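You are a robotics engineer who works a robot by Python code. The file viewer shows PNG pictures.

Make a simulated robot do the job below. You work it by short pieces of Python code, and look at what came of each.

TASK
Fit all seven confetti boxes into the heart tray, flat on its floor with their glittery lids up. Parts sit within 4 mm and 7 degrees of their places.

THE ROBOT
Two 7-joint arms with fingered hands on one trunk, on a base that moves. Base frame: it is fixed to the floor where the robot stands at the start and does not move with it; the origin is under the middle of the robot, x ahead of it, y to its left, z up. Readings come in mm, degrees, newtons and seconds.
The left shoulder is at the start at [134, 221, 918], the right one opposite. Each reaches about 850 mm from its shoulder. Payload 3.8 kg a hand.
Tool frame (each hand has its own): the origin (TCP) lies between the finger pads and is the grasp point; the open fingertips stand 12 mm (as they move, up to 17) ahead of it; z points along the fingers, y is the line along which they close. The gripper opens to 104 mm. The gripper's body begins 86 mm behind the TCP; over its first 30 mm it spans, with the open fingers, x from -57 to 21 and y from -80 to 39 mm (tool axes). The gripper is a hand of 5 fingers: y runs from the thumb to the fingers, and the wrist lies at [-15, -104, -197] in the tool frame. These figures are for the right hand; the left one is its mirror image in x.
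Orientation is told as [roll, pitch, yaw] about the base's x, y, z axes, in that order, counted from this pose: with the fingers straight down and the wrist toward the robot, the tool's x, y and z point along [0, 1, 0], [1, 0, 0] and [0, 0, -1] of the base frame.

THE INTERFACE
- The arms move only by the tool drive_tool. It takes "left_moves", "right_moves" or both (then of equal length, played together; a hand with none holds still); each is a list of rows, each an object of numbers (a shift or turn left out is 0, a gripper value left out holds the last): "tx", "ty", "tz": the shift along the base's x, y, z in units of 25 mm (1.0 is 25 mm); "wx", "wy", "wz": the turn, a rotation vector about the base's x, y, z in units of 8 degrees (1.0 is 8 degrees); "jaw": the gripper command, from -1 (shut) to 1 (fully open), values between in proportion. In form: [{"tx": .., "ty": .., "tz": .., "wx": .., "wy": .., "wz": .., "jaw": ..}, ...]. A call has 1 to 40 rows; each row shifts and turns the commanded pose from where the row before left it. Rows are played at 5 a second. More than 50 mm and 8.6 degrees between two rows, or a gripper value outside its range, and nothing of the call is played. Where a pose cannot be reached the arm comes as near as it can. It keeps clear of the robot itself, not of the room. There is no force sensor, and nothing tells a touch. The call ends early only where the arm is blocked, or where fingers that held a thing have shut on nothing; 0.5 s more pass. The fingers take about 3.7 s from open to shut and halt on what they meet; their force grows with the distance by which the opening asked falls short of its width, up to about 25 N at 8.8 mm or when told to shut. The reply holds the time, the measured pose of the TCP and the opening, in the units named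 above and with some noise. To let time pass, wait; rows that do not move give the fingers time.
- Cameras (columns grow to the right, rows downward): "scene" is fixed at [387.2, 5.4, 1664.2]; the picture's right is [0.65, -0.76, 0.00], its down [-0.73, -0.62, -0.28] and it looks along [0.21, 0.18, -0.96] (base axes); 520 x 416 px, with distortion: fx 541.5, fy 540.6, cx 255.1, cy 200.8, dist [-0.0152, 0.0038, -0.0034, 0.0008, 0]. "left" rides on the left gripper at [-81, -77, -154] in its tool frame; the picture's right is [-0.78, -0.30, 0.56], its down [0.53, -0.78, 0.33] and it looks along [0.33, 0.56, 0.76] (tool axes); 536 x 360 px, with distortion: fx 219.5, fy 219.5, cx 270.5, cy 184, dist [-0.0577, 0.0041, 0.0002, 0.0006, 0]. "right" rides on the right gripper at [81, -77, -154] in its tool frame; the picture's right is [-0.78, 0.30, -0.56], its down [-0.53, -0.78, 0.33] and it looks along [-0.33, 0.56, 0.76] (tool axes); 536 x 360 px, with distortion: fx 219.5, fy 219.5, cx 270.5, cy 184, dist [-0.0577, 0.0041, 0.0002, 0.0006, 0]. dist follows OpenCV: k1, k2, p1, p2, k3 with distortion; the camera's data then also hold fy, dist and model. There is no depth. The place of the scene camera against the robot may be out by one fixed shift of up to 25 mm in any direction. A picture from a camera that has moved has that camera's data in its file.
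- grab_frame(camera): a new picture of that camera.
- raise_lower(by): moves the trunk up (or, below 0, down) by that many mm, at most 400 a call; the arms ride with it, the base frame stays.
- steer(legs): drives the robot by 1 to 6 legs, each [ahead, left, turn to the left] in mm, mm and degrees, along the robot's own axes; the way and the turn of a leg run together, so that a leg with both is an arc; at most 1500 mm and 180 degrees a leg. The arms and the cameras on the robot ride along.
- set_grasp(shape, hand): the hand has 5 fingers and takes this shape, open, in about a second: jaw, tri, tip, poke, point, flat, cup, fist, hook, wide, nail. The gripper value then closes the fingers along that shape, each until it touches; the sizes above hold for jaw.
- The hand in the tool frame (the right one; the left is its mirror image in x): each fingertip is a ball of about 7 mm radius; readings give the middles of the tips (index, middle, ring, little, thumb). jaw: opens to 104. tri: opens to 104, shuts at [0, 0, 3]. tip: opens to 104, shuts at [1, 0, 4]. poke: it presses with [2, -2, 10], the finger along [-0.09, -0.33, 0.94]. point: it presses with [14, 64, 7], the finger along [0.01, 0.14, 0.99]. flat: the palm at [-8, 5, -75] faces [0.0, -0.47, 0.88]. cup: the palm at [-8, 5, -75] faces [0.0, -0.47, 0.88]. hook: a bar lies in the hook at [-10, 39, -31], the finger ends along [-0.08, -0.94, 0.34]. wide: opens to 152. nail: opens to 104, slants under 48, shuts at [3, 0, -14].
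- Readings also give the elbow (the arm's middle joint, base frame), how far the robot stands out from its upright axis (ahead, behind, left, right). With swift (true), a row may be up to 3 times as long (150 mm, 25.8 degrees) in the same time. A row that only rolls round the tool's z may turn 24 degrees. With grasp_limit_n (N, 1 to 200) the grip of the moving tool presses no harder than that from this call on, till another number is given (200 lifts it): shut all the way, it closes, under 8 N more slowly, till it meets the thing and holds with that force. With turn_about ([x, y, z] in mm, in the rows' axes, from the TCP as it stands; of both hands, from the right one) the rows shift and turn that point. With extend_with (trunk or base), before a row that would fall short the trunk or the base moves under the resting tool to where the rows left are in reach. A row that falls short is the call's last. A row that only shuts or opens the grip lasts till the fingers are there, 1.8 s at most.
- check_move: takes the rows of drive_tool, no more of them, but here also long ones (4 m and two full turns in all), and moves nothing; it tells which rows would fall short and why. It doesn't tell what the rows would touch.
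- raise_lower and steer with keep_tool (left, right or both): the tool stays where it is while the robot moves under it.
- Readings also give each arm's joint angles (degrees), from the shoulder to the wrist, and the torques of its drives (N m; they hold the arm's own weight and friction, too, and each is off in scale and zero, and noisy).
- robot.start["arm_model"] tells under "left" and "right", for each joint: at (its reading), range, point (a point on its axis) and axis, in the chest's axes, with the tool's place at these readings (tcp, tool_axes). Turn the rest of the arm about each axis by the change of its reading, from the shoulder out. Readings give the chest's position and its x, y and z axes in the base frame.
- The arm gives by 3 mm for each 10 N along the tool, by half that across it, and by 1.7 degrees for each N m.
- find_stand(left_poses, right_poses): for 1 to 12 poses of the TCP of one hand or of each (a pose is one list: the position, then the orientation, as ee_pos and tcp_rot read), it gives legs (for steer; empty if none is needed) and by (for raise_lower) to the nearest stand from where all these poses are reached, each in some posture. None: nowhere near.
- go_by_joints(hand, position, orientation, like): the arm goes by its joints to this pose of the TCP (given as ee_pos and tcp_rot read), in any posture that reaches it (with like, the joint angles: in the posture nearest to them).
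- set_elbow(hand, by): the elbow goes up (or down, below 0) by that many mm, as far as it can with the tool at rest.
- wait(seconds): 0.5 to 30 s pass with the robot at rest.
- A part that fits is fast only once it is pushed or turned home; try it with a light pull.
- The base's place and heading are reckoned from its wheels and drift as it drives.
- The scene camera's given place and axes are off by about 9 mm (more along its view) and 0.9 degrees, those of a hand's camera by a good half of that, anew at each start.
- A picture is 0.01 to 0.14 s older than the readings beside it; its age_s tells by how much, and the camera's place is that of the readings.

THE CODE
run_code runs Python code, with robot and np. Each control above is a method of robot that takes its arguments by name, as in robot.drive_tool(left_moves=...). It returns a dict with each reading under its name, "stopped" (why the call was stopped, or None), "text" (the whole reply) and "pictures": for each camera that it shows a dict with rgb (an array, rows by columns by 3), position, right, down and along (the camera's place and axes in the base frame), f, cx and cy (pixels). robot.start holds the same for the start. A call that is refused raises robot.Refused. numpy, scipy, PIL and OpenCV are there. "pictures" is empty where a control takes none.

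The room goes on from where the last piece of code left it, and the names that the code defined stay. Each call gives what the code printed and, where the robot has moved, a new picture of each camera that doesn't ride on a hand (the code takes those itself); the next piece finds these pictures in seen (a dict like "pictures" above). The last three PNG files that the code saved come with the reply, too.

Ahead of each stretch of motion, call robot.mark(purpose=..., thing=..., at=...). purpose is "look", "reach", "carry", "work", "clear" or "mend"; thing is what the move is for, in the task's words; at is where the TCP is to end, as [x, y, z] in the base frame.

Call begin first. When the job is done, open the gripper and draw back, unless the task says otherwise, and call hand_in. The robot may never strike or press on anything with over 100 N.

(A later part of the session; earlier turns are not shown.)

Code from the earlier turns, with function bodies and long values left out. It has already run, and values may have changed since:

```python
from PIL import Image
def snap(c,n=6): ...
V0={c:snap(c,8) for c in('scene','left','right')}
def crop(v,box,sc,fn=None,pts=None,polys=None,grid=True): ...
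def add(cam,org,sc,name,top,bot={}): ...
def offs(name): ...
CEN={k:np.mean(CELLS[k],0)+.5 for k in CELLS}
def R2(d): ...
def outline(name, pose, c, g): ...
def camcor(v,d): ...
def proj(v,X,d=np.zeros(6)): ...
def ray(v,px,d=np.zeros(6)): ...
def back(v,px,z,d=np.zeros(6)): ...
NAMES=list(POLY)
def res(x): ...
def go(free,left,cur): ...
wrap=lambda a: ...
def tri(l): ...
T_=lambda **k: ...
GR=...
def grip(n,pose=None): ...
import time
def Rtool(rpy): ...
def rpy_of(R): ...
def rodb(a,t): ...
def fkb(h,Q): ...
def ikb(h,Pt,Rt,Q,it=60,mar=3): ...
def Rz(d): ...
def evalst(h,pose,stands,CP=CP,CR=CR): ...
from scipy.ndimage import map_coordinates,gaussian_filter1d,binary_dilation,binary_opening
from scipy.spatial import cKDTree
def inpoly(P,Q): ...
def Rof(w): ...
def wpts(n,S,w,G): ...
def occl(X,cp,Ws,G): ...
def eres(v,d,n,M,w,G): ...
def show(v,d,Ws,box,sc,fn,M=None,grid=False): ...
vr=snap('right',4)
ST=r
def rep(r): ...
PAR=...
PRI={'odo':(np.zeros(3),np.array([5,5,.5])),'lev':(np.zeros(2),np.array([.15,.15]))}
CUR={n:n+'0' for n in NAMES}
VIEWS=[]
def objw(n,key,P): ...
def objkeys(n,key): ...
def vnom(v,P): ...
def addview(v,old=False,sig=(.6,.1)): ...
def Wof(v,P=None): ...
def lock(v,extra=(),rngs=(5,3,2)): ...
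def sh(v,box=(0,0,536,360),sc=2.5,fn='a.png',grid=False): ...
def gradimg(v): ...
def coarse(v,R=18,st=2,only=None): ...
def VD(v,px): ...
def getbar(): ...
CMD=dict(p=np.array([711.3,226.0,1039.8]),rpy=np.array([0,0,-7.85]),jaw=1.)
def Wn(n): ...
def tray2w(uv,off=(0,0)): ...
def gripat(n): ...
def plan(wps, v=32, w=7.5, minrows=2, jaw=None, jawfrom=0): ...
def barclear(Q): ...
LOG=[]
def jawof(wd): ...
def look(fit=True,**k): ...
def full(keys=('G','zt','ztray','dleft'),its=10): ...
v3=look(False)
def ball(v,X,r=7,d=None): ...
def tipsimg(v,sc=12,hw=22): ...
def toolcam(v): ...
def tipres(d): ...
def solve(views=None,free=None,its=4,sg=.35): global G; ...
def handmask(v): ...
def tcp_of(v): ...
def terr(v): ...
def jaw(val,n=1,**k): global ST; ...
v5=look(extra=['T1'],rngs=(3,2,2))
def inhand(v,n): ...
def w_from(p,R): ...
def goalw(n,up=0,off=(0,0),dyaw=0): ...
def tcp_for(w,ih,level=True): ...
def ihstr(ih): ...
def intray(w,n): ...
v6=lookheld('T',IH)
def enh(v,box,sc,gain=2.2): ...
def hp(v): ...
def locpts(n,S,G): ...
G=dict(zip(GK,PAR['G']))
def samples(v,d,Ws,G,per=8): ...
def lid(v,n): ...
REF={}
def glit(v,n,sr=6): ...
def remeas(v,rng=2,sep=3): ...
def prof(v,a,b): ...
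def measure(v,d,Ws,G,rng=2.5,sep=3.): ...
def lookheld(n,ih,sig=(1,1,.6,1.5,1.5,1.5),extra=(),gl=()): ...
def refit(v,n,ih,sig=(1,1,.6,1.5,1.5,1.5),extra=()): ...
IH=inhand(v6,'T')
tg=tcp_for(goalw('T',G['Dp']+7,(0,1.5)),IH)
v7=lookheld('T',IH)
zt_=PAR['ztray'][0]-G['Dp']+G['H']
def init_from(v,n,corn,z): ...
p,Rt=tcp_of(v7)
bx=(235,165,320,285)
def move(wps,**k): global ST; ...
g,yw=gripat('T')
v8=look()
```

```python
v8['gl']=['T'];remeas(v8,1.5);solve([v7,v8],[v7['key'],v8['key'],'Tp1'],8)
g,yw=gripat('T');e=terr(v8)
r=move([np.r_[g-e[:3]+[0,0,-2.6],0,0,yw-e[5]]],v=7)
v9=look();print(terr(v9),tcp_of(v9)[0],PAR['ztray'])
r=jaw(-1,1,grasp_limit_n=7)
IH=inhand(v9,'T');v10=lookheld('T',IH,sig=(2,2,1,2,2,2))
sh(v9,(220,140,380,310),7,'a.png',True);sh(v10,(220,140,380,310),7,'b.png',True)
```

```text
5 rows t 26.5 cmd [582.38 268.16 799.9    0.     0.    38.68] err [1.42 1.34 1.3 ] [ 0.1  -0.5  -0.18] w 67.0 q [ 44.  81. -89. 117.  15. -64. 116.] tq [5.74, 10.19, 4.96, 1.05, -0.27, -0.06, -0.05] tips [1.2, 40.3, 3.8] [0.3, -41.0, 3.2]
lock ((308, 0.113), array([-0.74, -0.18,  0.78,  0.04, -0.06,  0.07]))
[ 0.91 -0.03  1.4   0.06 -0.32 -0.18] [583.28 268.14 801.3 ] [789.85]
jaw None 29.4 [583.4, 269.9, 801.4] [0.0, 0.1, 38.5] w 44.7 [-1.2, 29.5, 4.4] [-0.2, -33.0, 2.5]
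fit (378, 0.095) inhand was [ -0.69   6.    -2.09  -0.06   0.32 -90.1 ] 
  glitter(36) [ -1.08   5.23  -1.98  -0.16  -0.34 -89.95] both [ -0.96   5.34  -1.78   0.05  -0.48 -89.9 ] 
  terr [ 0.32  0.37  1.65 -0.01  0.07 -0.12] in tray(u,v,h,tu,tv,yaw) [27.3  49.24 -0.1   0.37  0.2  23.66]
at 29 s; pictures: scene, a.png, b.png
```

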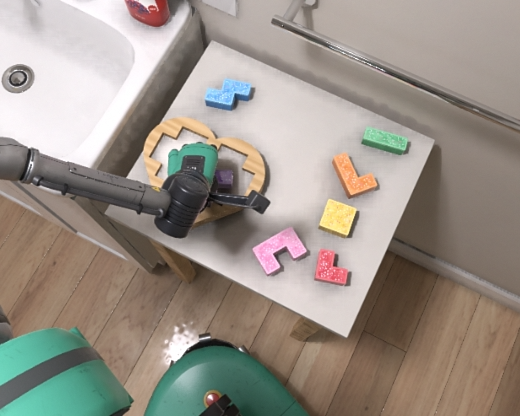

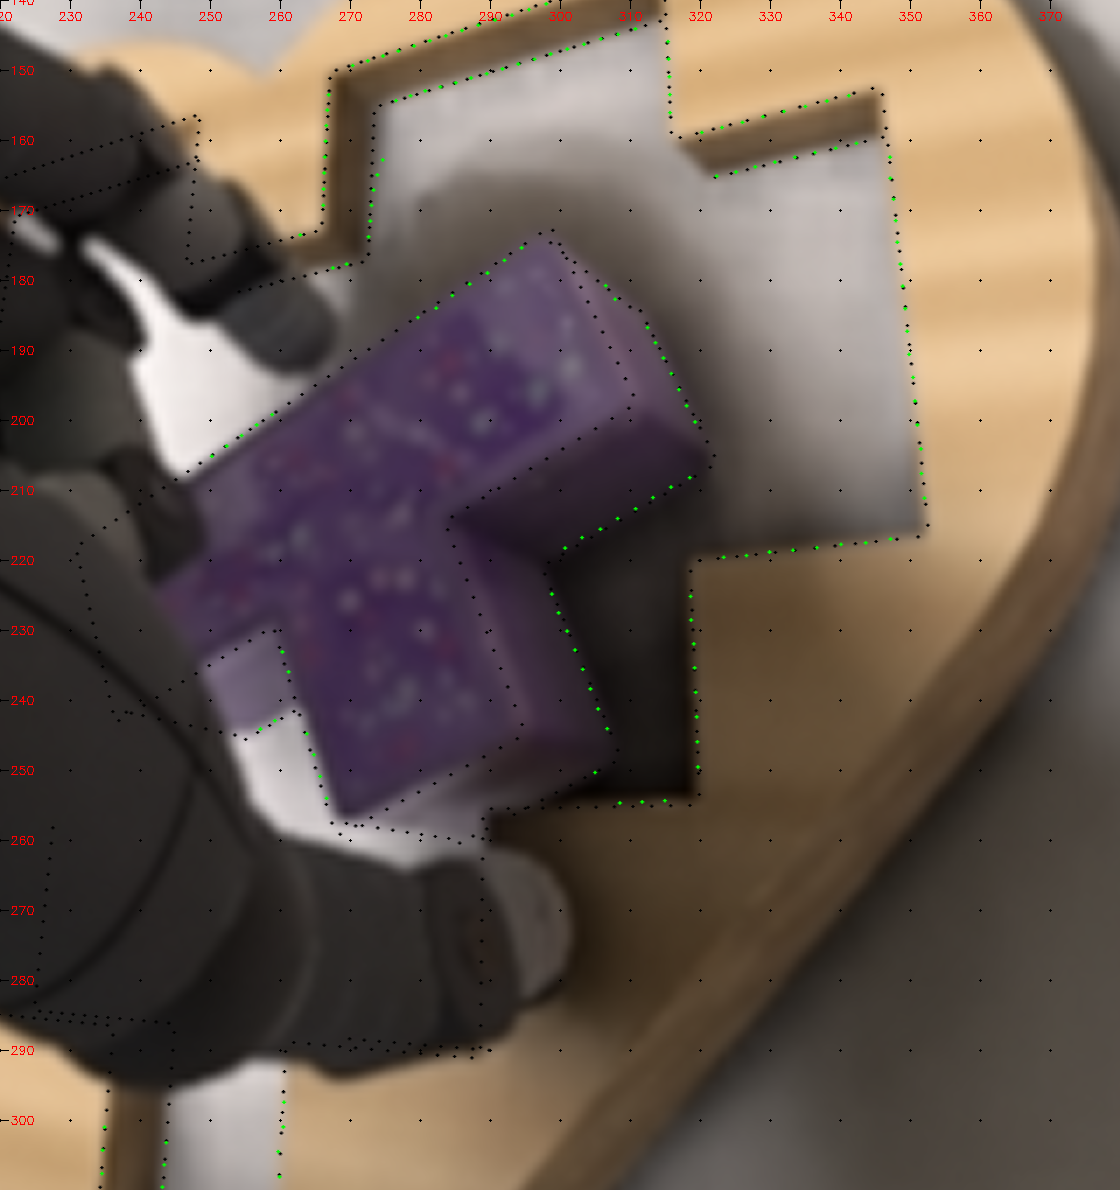

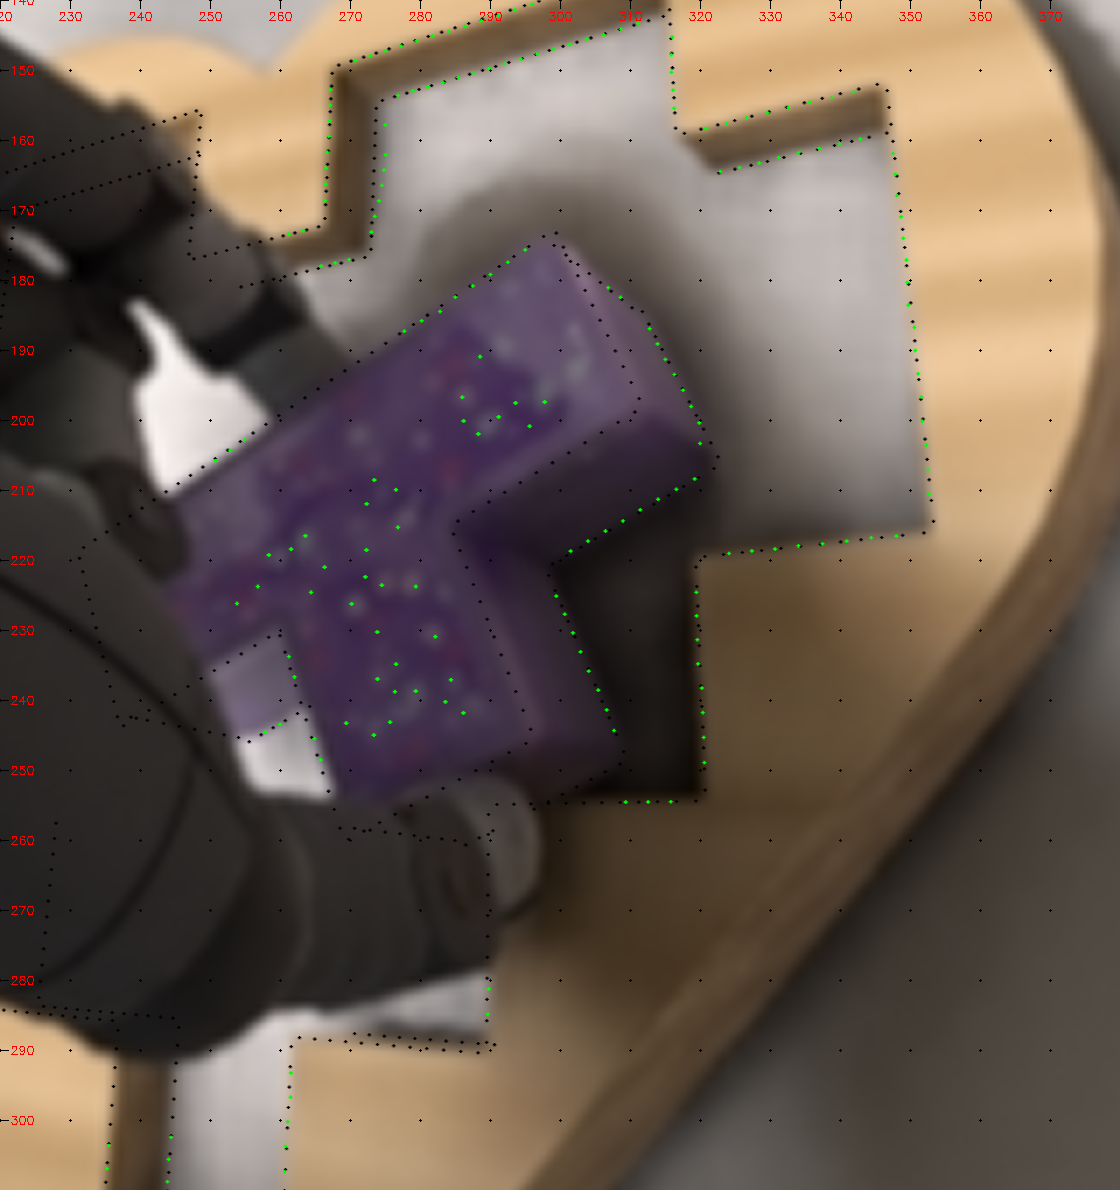

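```python
IH=inhand(v10,'T');tg=tcp_for(goalw('T',G['Dp']+4.5),IH);e=terr(v10);tg[:3]-=[.6,0,1.]
robot.mark(purpose='carry',thing='purple T confetti box',at=(tg[:3]-[0,0,16]).tolist())
p=CMD['p'].copy()
r=move([np.r_[p+[0,1,17],CMD['rpy']],tg],v=10,w=4)
v11=lookheld('T',IH)
sh(v11,(220,140,380,310),7,'b.png',True)
```

```text
10 rows t 31.9 cmd [526.78 284.36 816.94   0.     0.    14.9 ] err [0.62 3.14 0.86] [0. 0. 0.] w 44.0 q [ 39.  97. -93. 125.  -1. -42. 110.] tq [3.83, 12.22, 4.56, 0.95, -0.43, -0.08, 0.05] tips [-1.2, 29.5, 4.4] [-0.3, -32.2, 3.0]
fit (390, 0.092) inhand was [ -0.96   5.34  -1.78   0.05  -0.48 -89.9 ] 
  glitter(36) [ -1.12   5.27  -1.73  -0.8    0.04 -89.93] both [ -1.08   5.27  -1.72  -0.45   0.17 -89.79] 
  terr [-0.32  0.31  0.55 -0.1   0.06 -0.1 ] in tray(u,v,h,tu,tv,yaw) [-0.14 -1.2  15.79 -0.23 -0.55  0.02]
at 32 s; pictures: scene, b.png
```

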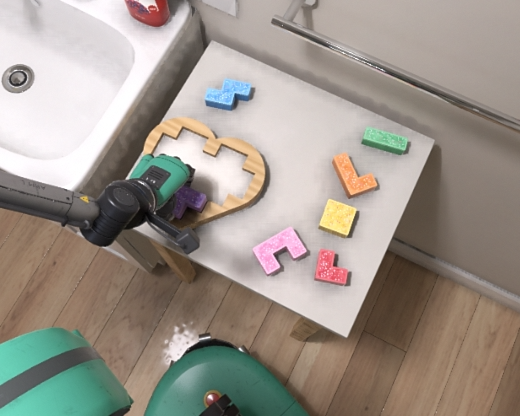

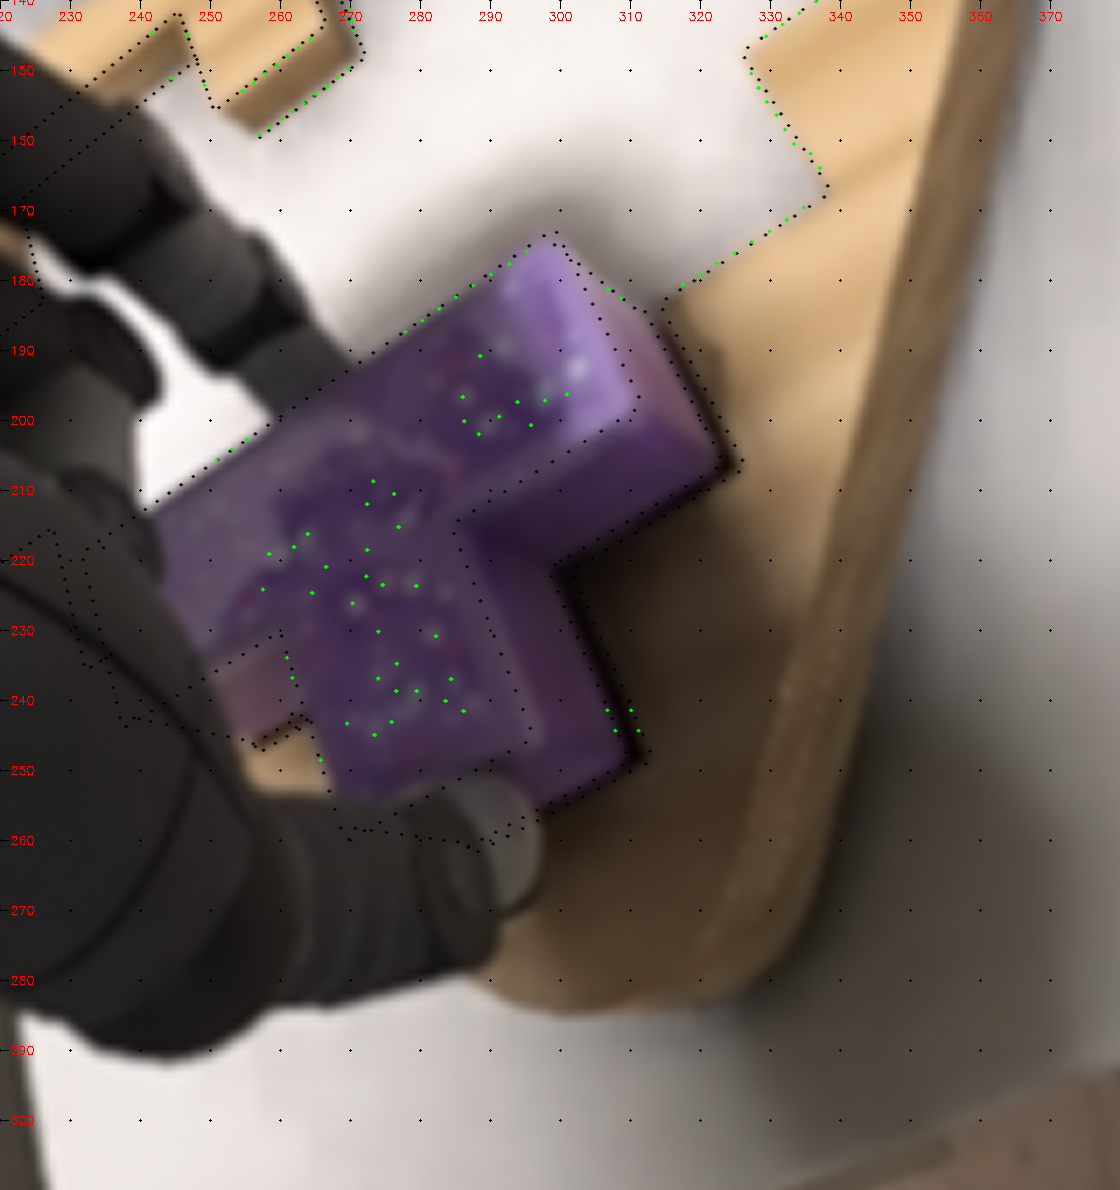

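```python
def rel(v,n,h,off=(0,0),tilt=False,dyaw=0):
    # command that takes the held box from its pose in view v to height h over the floor
    ih=inhand(v,n);p,Rt=tcp_of(v);w=Wof(v)[n];gw=goalw(n,h,off,dyaw)
    dR=Rof(gw)@Rof(w).T if tilt else Rz(gw[5]-w[5]);R1=dR@Rt;b=np.array([0,0,-G['H']]);p1=gw[:3]+b-R1@(ih[0]+ih[1]@b)
    return v['cmd']+np.r_[p1-p,wrap(rpy_of(R1)-rpy_of(Rt))]
r=move([rel(v11,'T',14.3,(0,1.2)),rel(v11,'T',6,(0,1.2))],v=3.5)
v12=lookheld('T',inhand(v11,'T'))
sh(v12,(220,140,380,310),7,'b.png',True)
```

```text
5 rows t 33.1 cmd [529.13 284.85 807.15   0.     0.    14.87] err [0.37 0.45 0.65] [-0.1   0.1   0.03] w 44.0 q [ 38.  95. -93. 123.  -2. -42. 110.] tq [3.99, 11.84, 4.62, 1.03, -0.43, -0.19, 0.04] tips [-1.2, 29.5, 4.4] [-0.3, -32.2, 3.0]
fit (378, 0.114) inhand was [ -1.08   5.27  -1.72  -0.45   0.17 -89.79] 
  glitter(36) [ -1.26   5.18  -1.95  -0.24   0.11 -89.9 ] both [ -1.24   5.19  -1.9   -0.17   0.2  -89.87] 
  terr [-0.28 -0.58  0.42 -0.16  0.1   0.02] in tray(u,v,h,tu,tv,yaw) [ 0.91  0.9   6.04 -0.3  -0.33  0.03]
at 33 s; pictures: scene, b.png
```

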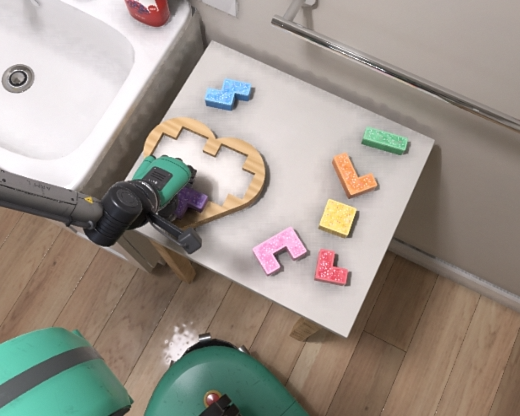

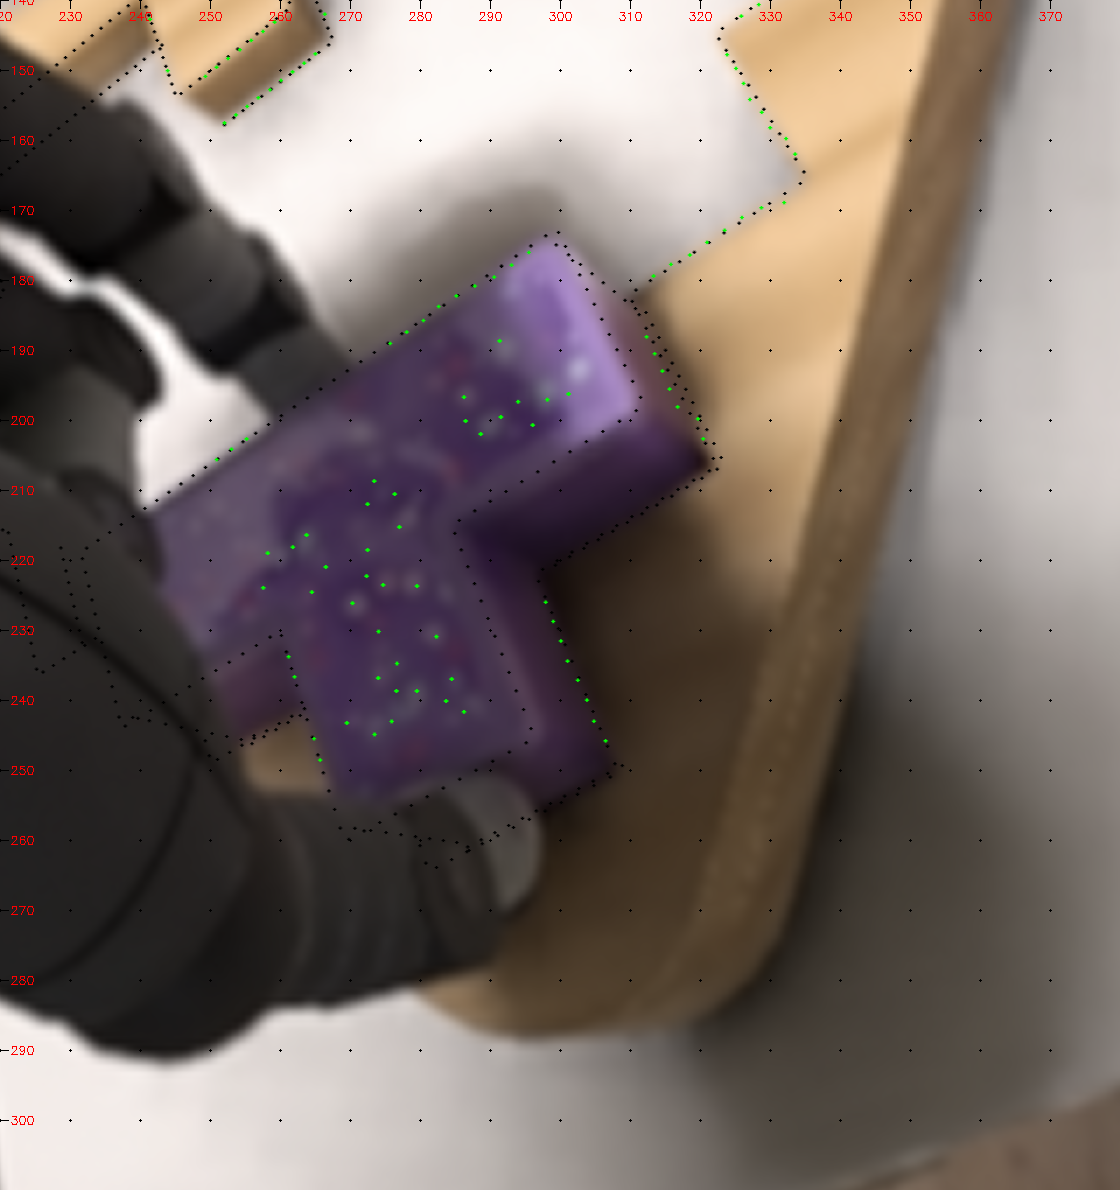

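```python
r=move([rel(v12,'T',0.1,(0.3,-.9))],v=3.5)
v13=lookheld('T',inhand(v12,'T'))
q=intray(Wn('T'),'T')
if q[2]<1.2 and q[1]<.3:
    robot.mark(purpose='clear',thing='purple T confetti box',at=(CMD['p']+[0,0,40]).tolist())
    jaw(jawof(62));REF['T']=REF['T']
    CUR['T']='Tp2';PAR['Tp2']=Wof(v13)['T'][[0,1,5]].copy()
    v14=look(False);v14['gl']=['T'];print(lock(v14,extra=['Tp2'],rngs=(3,2,2)),intray(Wn('T'),'T'))
    sh(v14,(220,140,380,310),7,'b.png',True)
```

```text
4 rows t 34.1 cmd [527.23 284.98 801.21   0.     0.    14.84] err [0.27 0.12 0.39] [-0.1   0.1   0.06] w 44.0 q [ 38.  94. -93. 122.  -4. -42. 112.] tq [4.04, 11.83, 4.47, 0.93, -0.42, -0.23, 0.05] tips [-1.2, 29.5, 4.4] [-0.3, -32.2, 3.0]
fit (364, 0.114) inhand was [ -1.24   5.19  -1.9   -0.17   0.2  -89.87] 
  glitter(36) [ -1.17   5.22  -1.81  -0.85   0.09 -89.91] both [ -1.15   5.25  -1.78  -0.75   0.03 -89.93] 
  terr [ 0.23 -0.6   0.7  -0.12  0.09  0.01] in tray(u,v,h,tu,tv,yaw) [ 0.6  -0.27  0.26 -0.12 -0.87 -0.07]
jaw None 35.6 [527.5, 285.2, 801.7] [-0.1, 0.1, 14.9] w 65.8 [-0.3, 38.4, 3.8] [0.2, -39.0, 3.5]
((379, 0.12), array([-0.23, -1.84, -0.6 ,  0.07, -0.07, -0.02])) [ 0.01 -0.32  0.    0.    0.    0.22]
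at 36 s; pictures: scene, b.png
```

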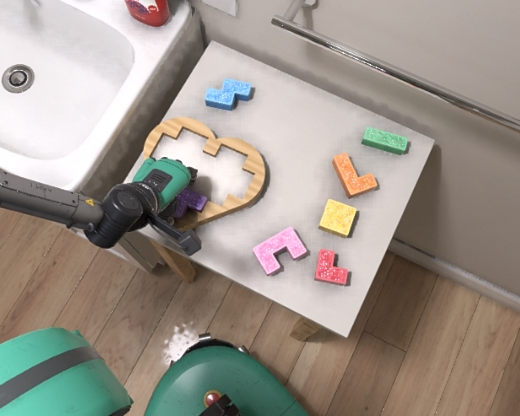

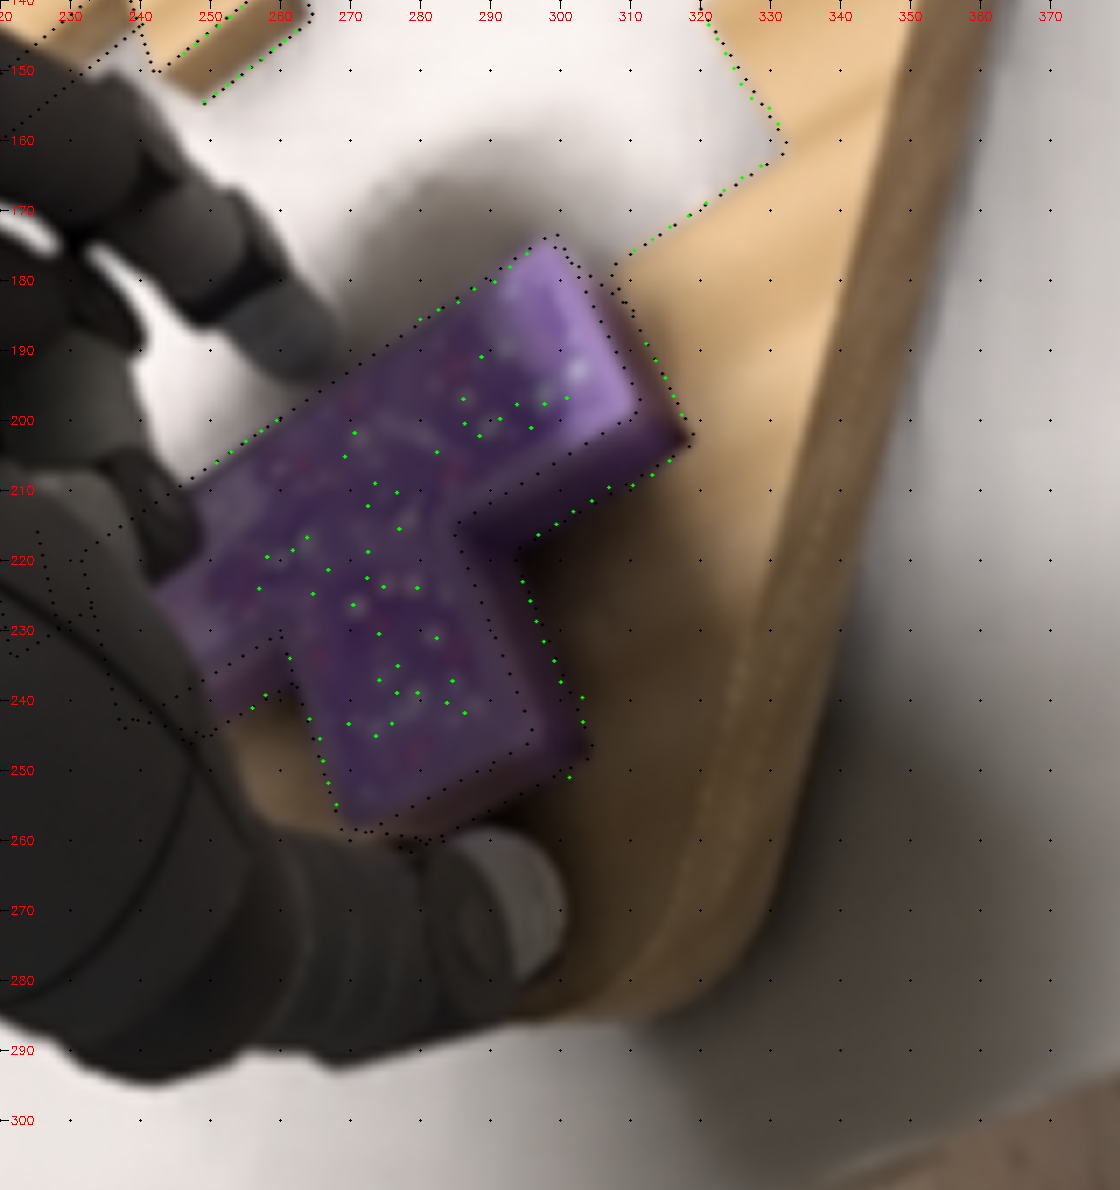

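```python
t0=time.time();full(('G','zt','ztray','dleft','tray0','I0'));print(time.time()-t0)
BAR=getbar();print(tri([VD(V0['scene'],(273,19.5)),VD(V0['left'],(264.5,60)),VD(vr,(119,59.5)),VD(v3,(172,68))]))
g,yw=gripat('I');p=CMD['p'].copy();y0=CMD['rpy'][2]
wps=[np.r_[p+[0,0,22],0,0,y0],np.r_[p+[40,-25,42],0,0,y0+1],np.r_[g+[-45,15,36],0,0,yw],np.r_[g+[0,0,18],0,0,yw]]
rows,Q=plan(wps,jaw=jawof(44));print(len(rows),barclear(Q));print(robot.check_move(left_moves=rows)['text'])
```

```text
8096 0.086
G [26.08 25.47 11.62 -0.51  0.   -0.77  0.5   0.57  0.37 -0.71] [0.03 0.07 0.09 0.02 0.04 0.03 0.03 0.05 0.06 0.03]
zt [785.42] [0.31]
ztray [789.56] [0.3]
dleft [-0.69  4.23  6.18 -0.35 -0.17 -0.08] [0.27 0.36 0.46 0.06 0.04 0.07]
tray0 [590.18 300.68 -75.2 ] [0.3  0.3  0.09]
I0 [855.83  87.69 -67.53] [0.54 0.54 0.14]
0.6242694854736328
(array([805.83, 317.17, 973.02]), [np.float64(1.7), np.float64(2.0), np.float64(0.9)]) (array([ 907.15, -111.57,  973.2 ]), [np.float64(1.2), np.float64(1.0), np.float64(1.4)])
(array([803.26, 316.52, 974.89]), [np.float64(2.7), np.float64(1.8), np.float64(0.4), np.float64(1.8)])
15 [251. 247. 232. 208. 188. 169. 150. 132. 114.  98.  82.  66.  51.  39.  31.  25.]
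every row is in reach
left fingertips at the last pose, as now bent (base frame): [[891.0, 103.0, 800.0], [850.0, 95.0, 852.0], [841.0, 109.0, 861.0], [835.0, 119.0, 867.0], [820.0, 73.0, 801.0]]
at 36 s; pictures: scene
```

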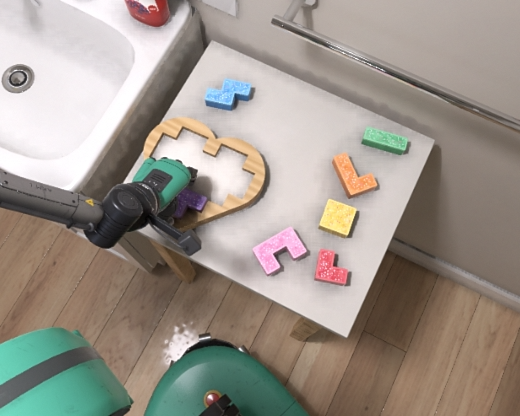

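```python
sil=[(5,224),(30,229),(48,240),(80,207),(110,181),(133,164),(160,149),(195,134)]
for xx in(0,15):
    p_,D_=ray(toolcam(v3),sil,PAR['dleft']);X=p_+D_*((xx-p_[0])/D_[:,:1]);print(X[:,1:].round().tolist())
    for dz in(0,18):
        b=np.array([4.3,g[2]+dz-973]);L=np.concatenate([np.linspace(X[i,1:],X[i+1,1:],20) for i in range(len(X)-1)]);print(dz,np.linalg.norm(L-b,axis=1).min()-8)
```

```text
[[-35.0, -144.0], [-35.0, -138.0], [-37.0, -134.0], [-24.0, -128.0], [-9.0, -120.0], [4.0, -112.0], [23.0, -98.0], [58.0, -70.0]]
0 50.79098119442812
18 38.86526907711907
[[-27.0, -143.0], [-27.0, -136.0], [-30.0, -131.0], [-14.0, -124.0], [4.0, -114.0], [20.0, -105.0], [43.0, -88.0], [85.0, -54.0]]
0 46.425820434150694
18 32.87550434551609
at 36 s; pictures: none, as the robot has not moved
```

```python
robot.mark(purpose='reach',thing='green straight confetti box',at=(g-[0,0,3]).tolist())
r=move(wps,jaw=jawof(44))
v15=look();full(('G','zt','I0'),6);print(terr(v15));REF['I']=v15
sh(v15)
```

```text
15 rows t 39.1 cmd [855.83  87.69 803.42   0.     0.    22.47] err [ 2.97 -0.99 -0.82] [ 0.1  -0.1  -0.37] w 43.2 q [ 61.  26. -79.  50.  32. -53.  74.] tq [14.21, 2.87, 4.72, 1.09, -0.49, 0.21, 0.02] tips [0.3, 29.4, 4.5] [-0.3, -28.6, 3.5]
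lock ((113, 0.119), array([ 1.27,  0.23, -1.73,  0.09,  0.44,  0.13]))
8208 0.087
G [26.09 25.48 11.62 -0.52  0.   -0.78  0.5   0.57  0.37 -0.71] [0.03 0.06 0.09 0.02 0.04 0.03 0.03 0.05 0.06 0.03]
zt [785.47] [0.31]
I0 [855.86  87.53 -67.53] [0.47 0.47 0.12]
[ 2.84 -0.85 -0.64  0.08 -0.08 -0.28]
at 39 s; pictures: scene, a.png
```

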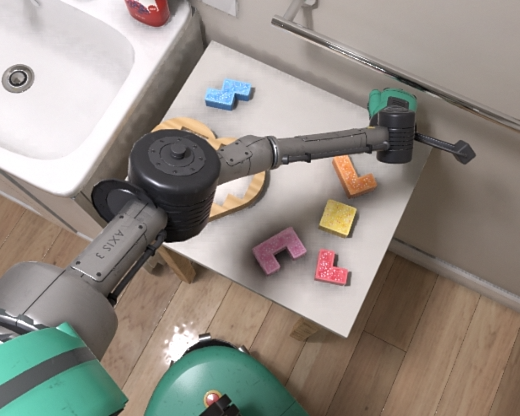

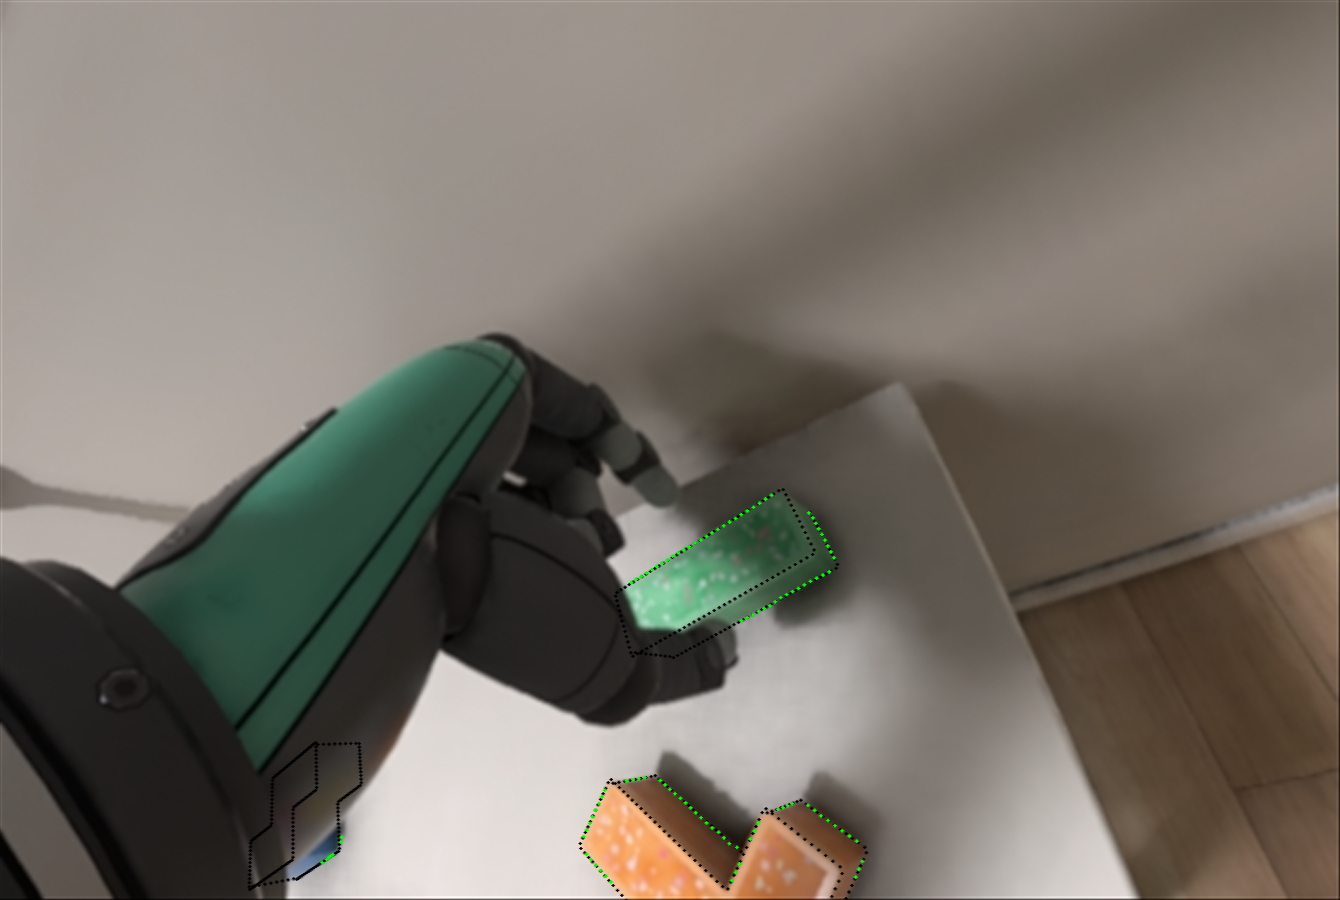

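```python
def pick(n,v,depth,force=7,op=None):
    g,yw=gripat(n);e=terr(v);yw=CMD['rpy'][2]+wrap(yw-CMD['rpy'][2])
    move([np.r_[g-e[:3]+[0,0,-depth],0,0,yw-e[5]]],v=9,jaw=op);jaw(-1,1,grasp_limit_n=force)
    w=Wn(n);Rt=Rtool([0,0,yw]);ih=(Rt.T@(w[:3]-g+[0,0,depth]),Rt.T@Rof(w))
    return lookheld(n,ih,sig=(2,2,1,2,2,2))
v16=pick('I',v15,6.5)
sh(v16,(220,140,380,310),7,'b.png',True)
```

```text
5 rows t 40.6 cmd [853.02  88.38 779.6    0.     0.    22.75] err [1.18 0.72 0.3 ] [ 0.1  -0.2  -0.05] w 43.2 q [ 59.  24. -80.  46.  30. -50.  75.] tq [14.65, 2.22, 4.59, 1.11, -0.45, 0.13, 0.03] tips [0.3, 29.4, 4.5] [-0.3, -28.6, 3.5]
jaw None 42.3 [854.4, 89.1, 780.0] [0.1, -0.2, 22.7] w 22.5 [-0.4, 19.8, 4.7] [0.7, -16.9, 2.8]
fit (131, 0.098) inhand was [  0.    0.   -6.5   0.    0.  -90. ] 
  glitter(28) [  0.1    1.56  -5.45   0.28   1.27 -90.51] both [  0.05   1.56  -5.46  -0.08   0.69 -90.67] 
  terr [ 1.58 -1.12  0.61  0.1  -0.23 -0.07] in tray(u,v,h,tu,tv,yaw) [325.71 202.55 -17.77  -0.46  -0.05   7.23]
at 42 s; pictures: scene, b.png
```

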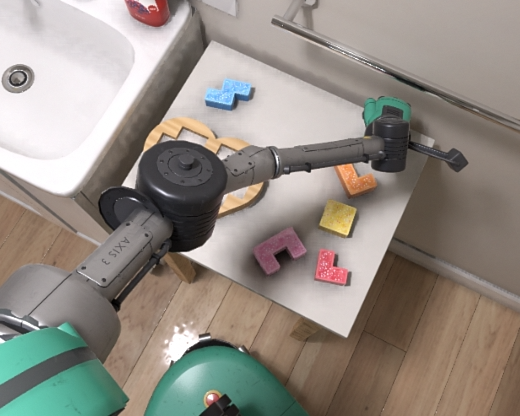

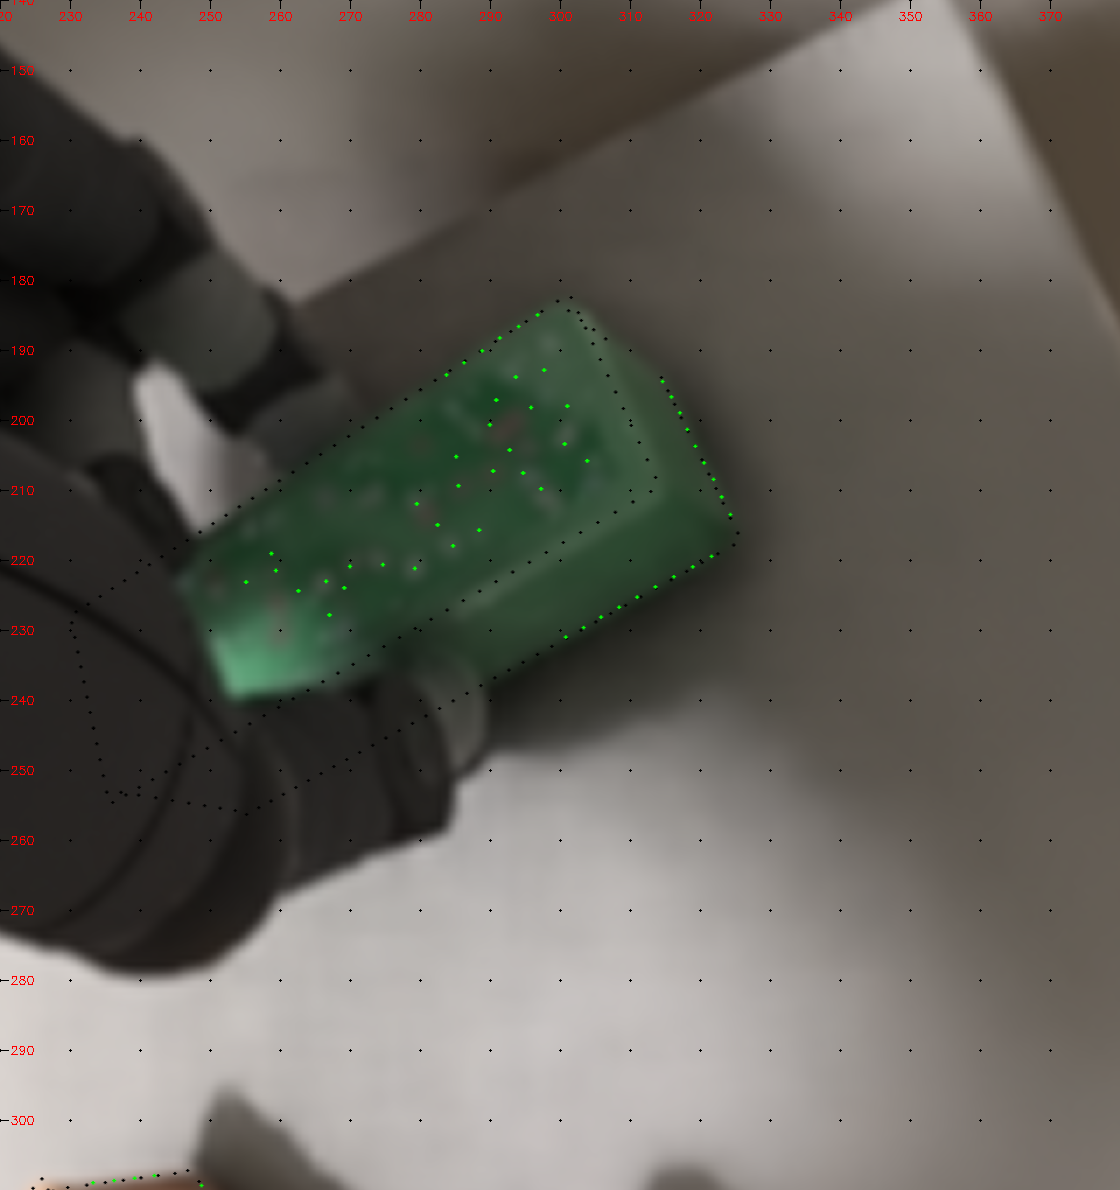

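```python
IH=inhand(v16,'I');tg=tcp_for(goalw('I',G['Dp']+5,(2,2)),IH);p=CMD['p'].copy();y0=CMD['rpy'][2]
wps=[np.r_[p+[-1,1,14],0,0,y0],np.r_[p+[-40,45,40],0,0,y0-1],np.r_[660,280,821,0,0,tg[5]+1],tg]
rows,Q=plan(wps,v=22);print(barclear(Q))
robot.mark(purpose='carry',thing='green straight confetti box',at=tcp_for(goalw('I'),IH)[:3].tolist())
r=move(wps,v=22)
v17=lookheld('I',IH)
sh(v17,(160,100,420,360),5,'b.png')
```

```text
[ 35.  33.  31.  35.  36.  44.  50.  58.  66.  75.  85.  94. 104. 113. 124. 135. 148. 163. 180. 193. 200.]
20 rows t 46.8 cmd [578.13 349.33 814.61   0.     0.    15.45] err [ 0.47 -0.23  0.69] [ 0.   -0.3   0.25] w 21.2 q [ 39.  96. -88. 111.   9. -30. 101.] tq [4.86, 13.08, 5.85, -0.06, -0.2, 0.0, -0.05] tips [-0.1, 17.9, 3.8] [0.7, -16.9, 2.8]
fit (405, 0.084) inhand was [  0.05   1.56  -5.46  -0.08   0.69 -90.67] 
  glitter(27) [  0.12   1.27  -4.91   0.28   1.4  -90.68] both [ -0.01   1.18  -5.13  -0.11   0.77 -90.9 ] 
  terr [ 0.24 -0.64  0.52 -0.12 -0.18  0.11] in tray(u,v,h,tu,tv,yaw) [ 2.8   1.73 16.82 -0.58 -0.23 -0.12]
at 47 s; pictures: scene, b.png
```

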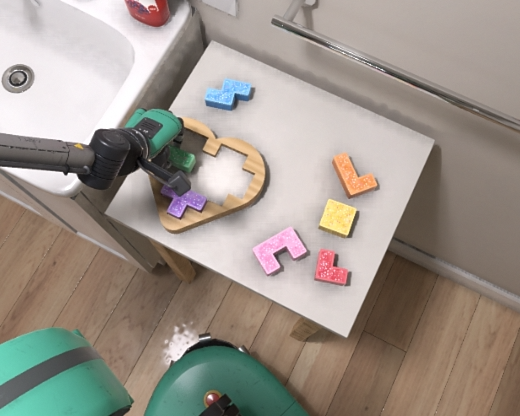

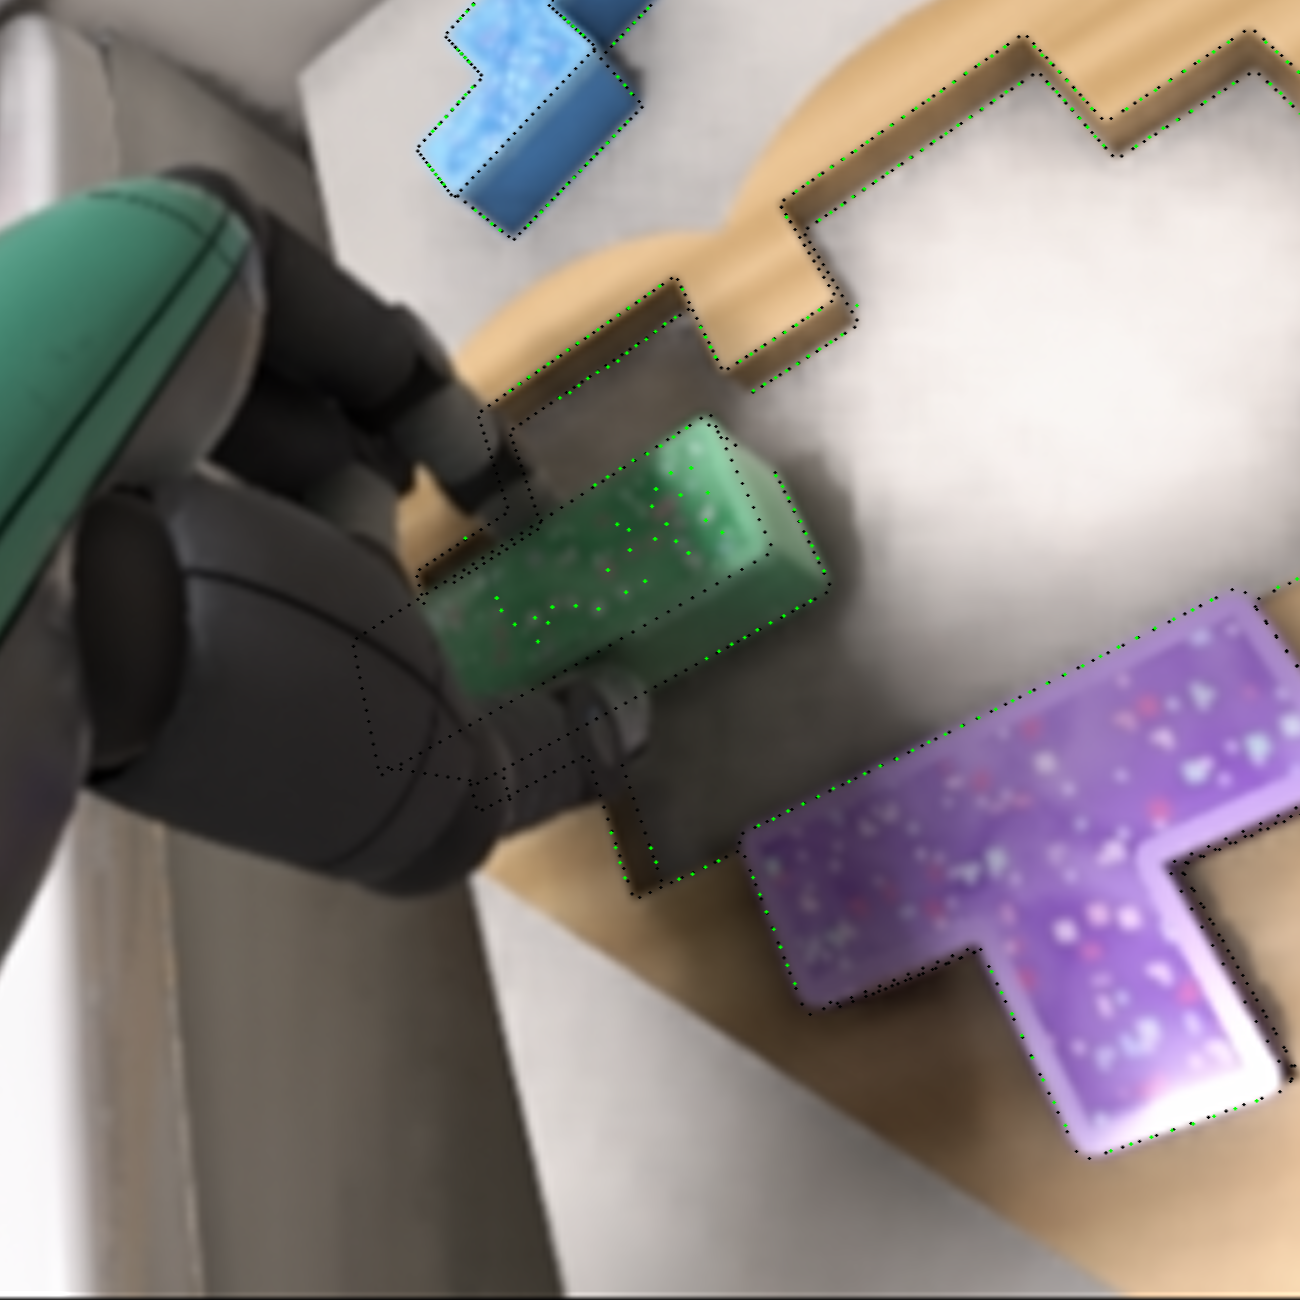

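```python
r=move([rel(v17,'I',7,(1.8,1.2)),rel(v17,'I',2,(-.6,0)),rel(v17,'I',0.,(-.7,0))],v=4.5)
v18=lookheld('I',inhand(v17,'I'))
```

```text
6 rows t 48.2 cmd [575.57 352.27 797.79   0.     0.    15.56] err [-0.27 -0.77  0.11] [-0.1  -0.3   0.14] w 21.2 q [ 38.  93. -89. 109.   5. -29. 104.] tq [4.68, 14.07, 5.39, 0.17, -0.29, -0.11, 0.0] tips [-0.1, 17.9, 3.8] [0.7, -16.9, 2.8]
fit (386, 0.077) inhand was [ -0.01   1.18  -5.13  -0.11   0.77 -90.9 ] 
  glitter(27) [  0.16   1.3   -4.87   0.18   1.13 -90.77] both [  0.08   1.25  -4.99  -0.09   0.74 -90.93] 
  terr [ 0.21 -0.16  0.21 -0.14 -0.16  0.02] in tray(u,v,h,tu,tv,yaw) [-1.26  0.16 -0.46 -0.57 -0.24 -0.12]
at 48 s; pictures: scene
```

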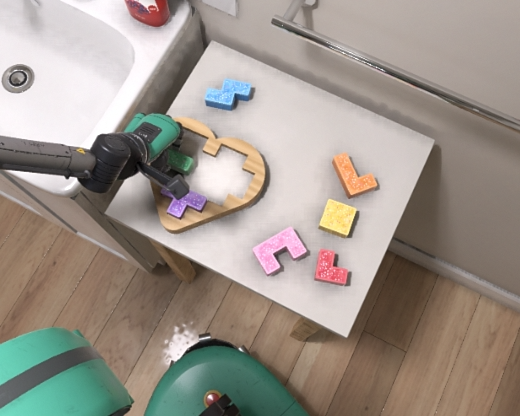

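```python
def release(n,v,wd,thing):
    robot.mark(purpose='clear',thing=thing,at=(CMD['p']+[0,0,30]).tolist())
    jaw(jawof(wd));key=n+'p%d'%len(VIEWS);CUR[n]=key;PAR[key]=Wof(v)[n][[0,1,5]].copy()
    u=look(False);u['gl']=[n];print(lock(u,extra=[key],rngs=(3,2,2)),'placed',intray(Wn(n),n));return u
v19=release('I',v18,36,'green straight confetti box')
GR['V']=((1,4.62),180,50)
g,yw=gripat('V');p=CMD['p'].copy();y0=CMD['rpy'][2]
wps=[np.r_[p+[0,0,24],0,0,y0],np.r_[p+[5,-50,42],0,0,y0+2],np.r_[g+[-3,40,38],0,0,yw-1],np.r_[g+[0,0,19],0,0,yw]]
rows,Q=plan(wps,jaw=jawof(68))
def longrows(ps,frm=None):
    Pn=[np.r_[CMD['p'],CMD['rpy']]]+[np.array(q,float) for q in ps];return [dict(zip(('tx','ty','tz','wz'),map(float,np.r_[(b-a)[:3]/25,(b-a)[5]/8]))) for a,b in zip(Pn[:-1],Pn[1:])]
tv=np.r_[tray2w(GR['V'][0]),830,0,0,104.8]
print(robot.check_move(left_moves=longrows(wps+[np.r_[g,0,0,yw],np.r_[g+[0,0,50],0,0,yw],tv,tv-[0,0,30,0,0,0]]))['text'])
```

```text
jaw None 49.7 [575.3, 351.5, 798.1] [0.0, -0.3, 15.7] w 35.0 [-0.2, 24.8, 4.0] [0.3, -26.4, 2.9]
((392, 0.08), array([ 0.75,  0.57,  0.38, -0.1 ,  0.04,  0.01])) placed [-1.2  -0.04  0.    0.    0.    0.2 ]
every row is in reach
left fingertips at the last pose, as now bent (base frame): [[595.0, 396.0, 797.0], [594.0, 365.0, 850.0], [579.0, 359.0, 858.0], [568.0, 355.0, 865.0], [608.0, 346.0, 798.0]]
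at 50 s; pictures: scene
```

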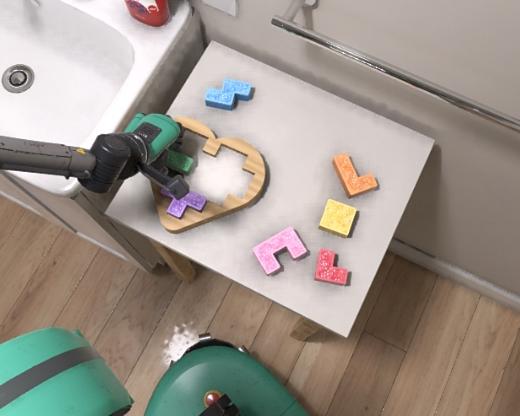

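```python
robot.mark(purpose='reach',thing='red corner confetti box',at=(g-[0,0,3]).tolist())
r=move(wps,jaw=jawof(66),jawfrom=3)
v20=look();full(('G','zt','V0','dleft'),6);print(terr(v20));REF['V']=v20
sh(v20)
```

```text
13 rows t 52.7 cmd [605.41  26.65 804.47   0.     0.    28.72] err [-1.61  0.15 -0.87] [ 0.4   0.1  -0.52] w 66.8 q [ 46.  44. -85. 110.  13. -89. 111.] tq [8.83, 3.8, 5.72, 2.68, -0.62, -0.1, 0.05] tips [0.4, 40.0, 3.9] [-1.0, -41.5, 2.0]
lock ((224, 0.109), array([ 0.72, -2.66,  0.72, -0.01,  0.3 ,  0.19]))
9744 0.084
G [26.06 25.47 11.69 -0.5  -0.01 -0.8   0.52  0.52  0.44 -0.68] [0.02 0.06 0.06 0.02 0.04 0.03 0.03 0.04 0.04 0.03]
zt [785.62] [0.26]
V0 [604.02  19.97 -61.38] [0.39 0.35 0.14]
dleft [-0.87  4.3   6.21 -0.35 -0.2  -0.1 ] [0.24 0.3  0.37 0.04 0.03 0.05]
[-0.5  -1.79 -0.98  0.29  0.23 -0.43]
at 53 s; pictures: scene, a.png
```

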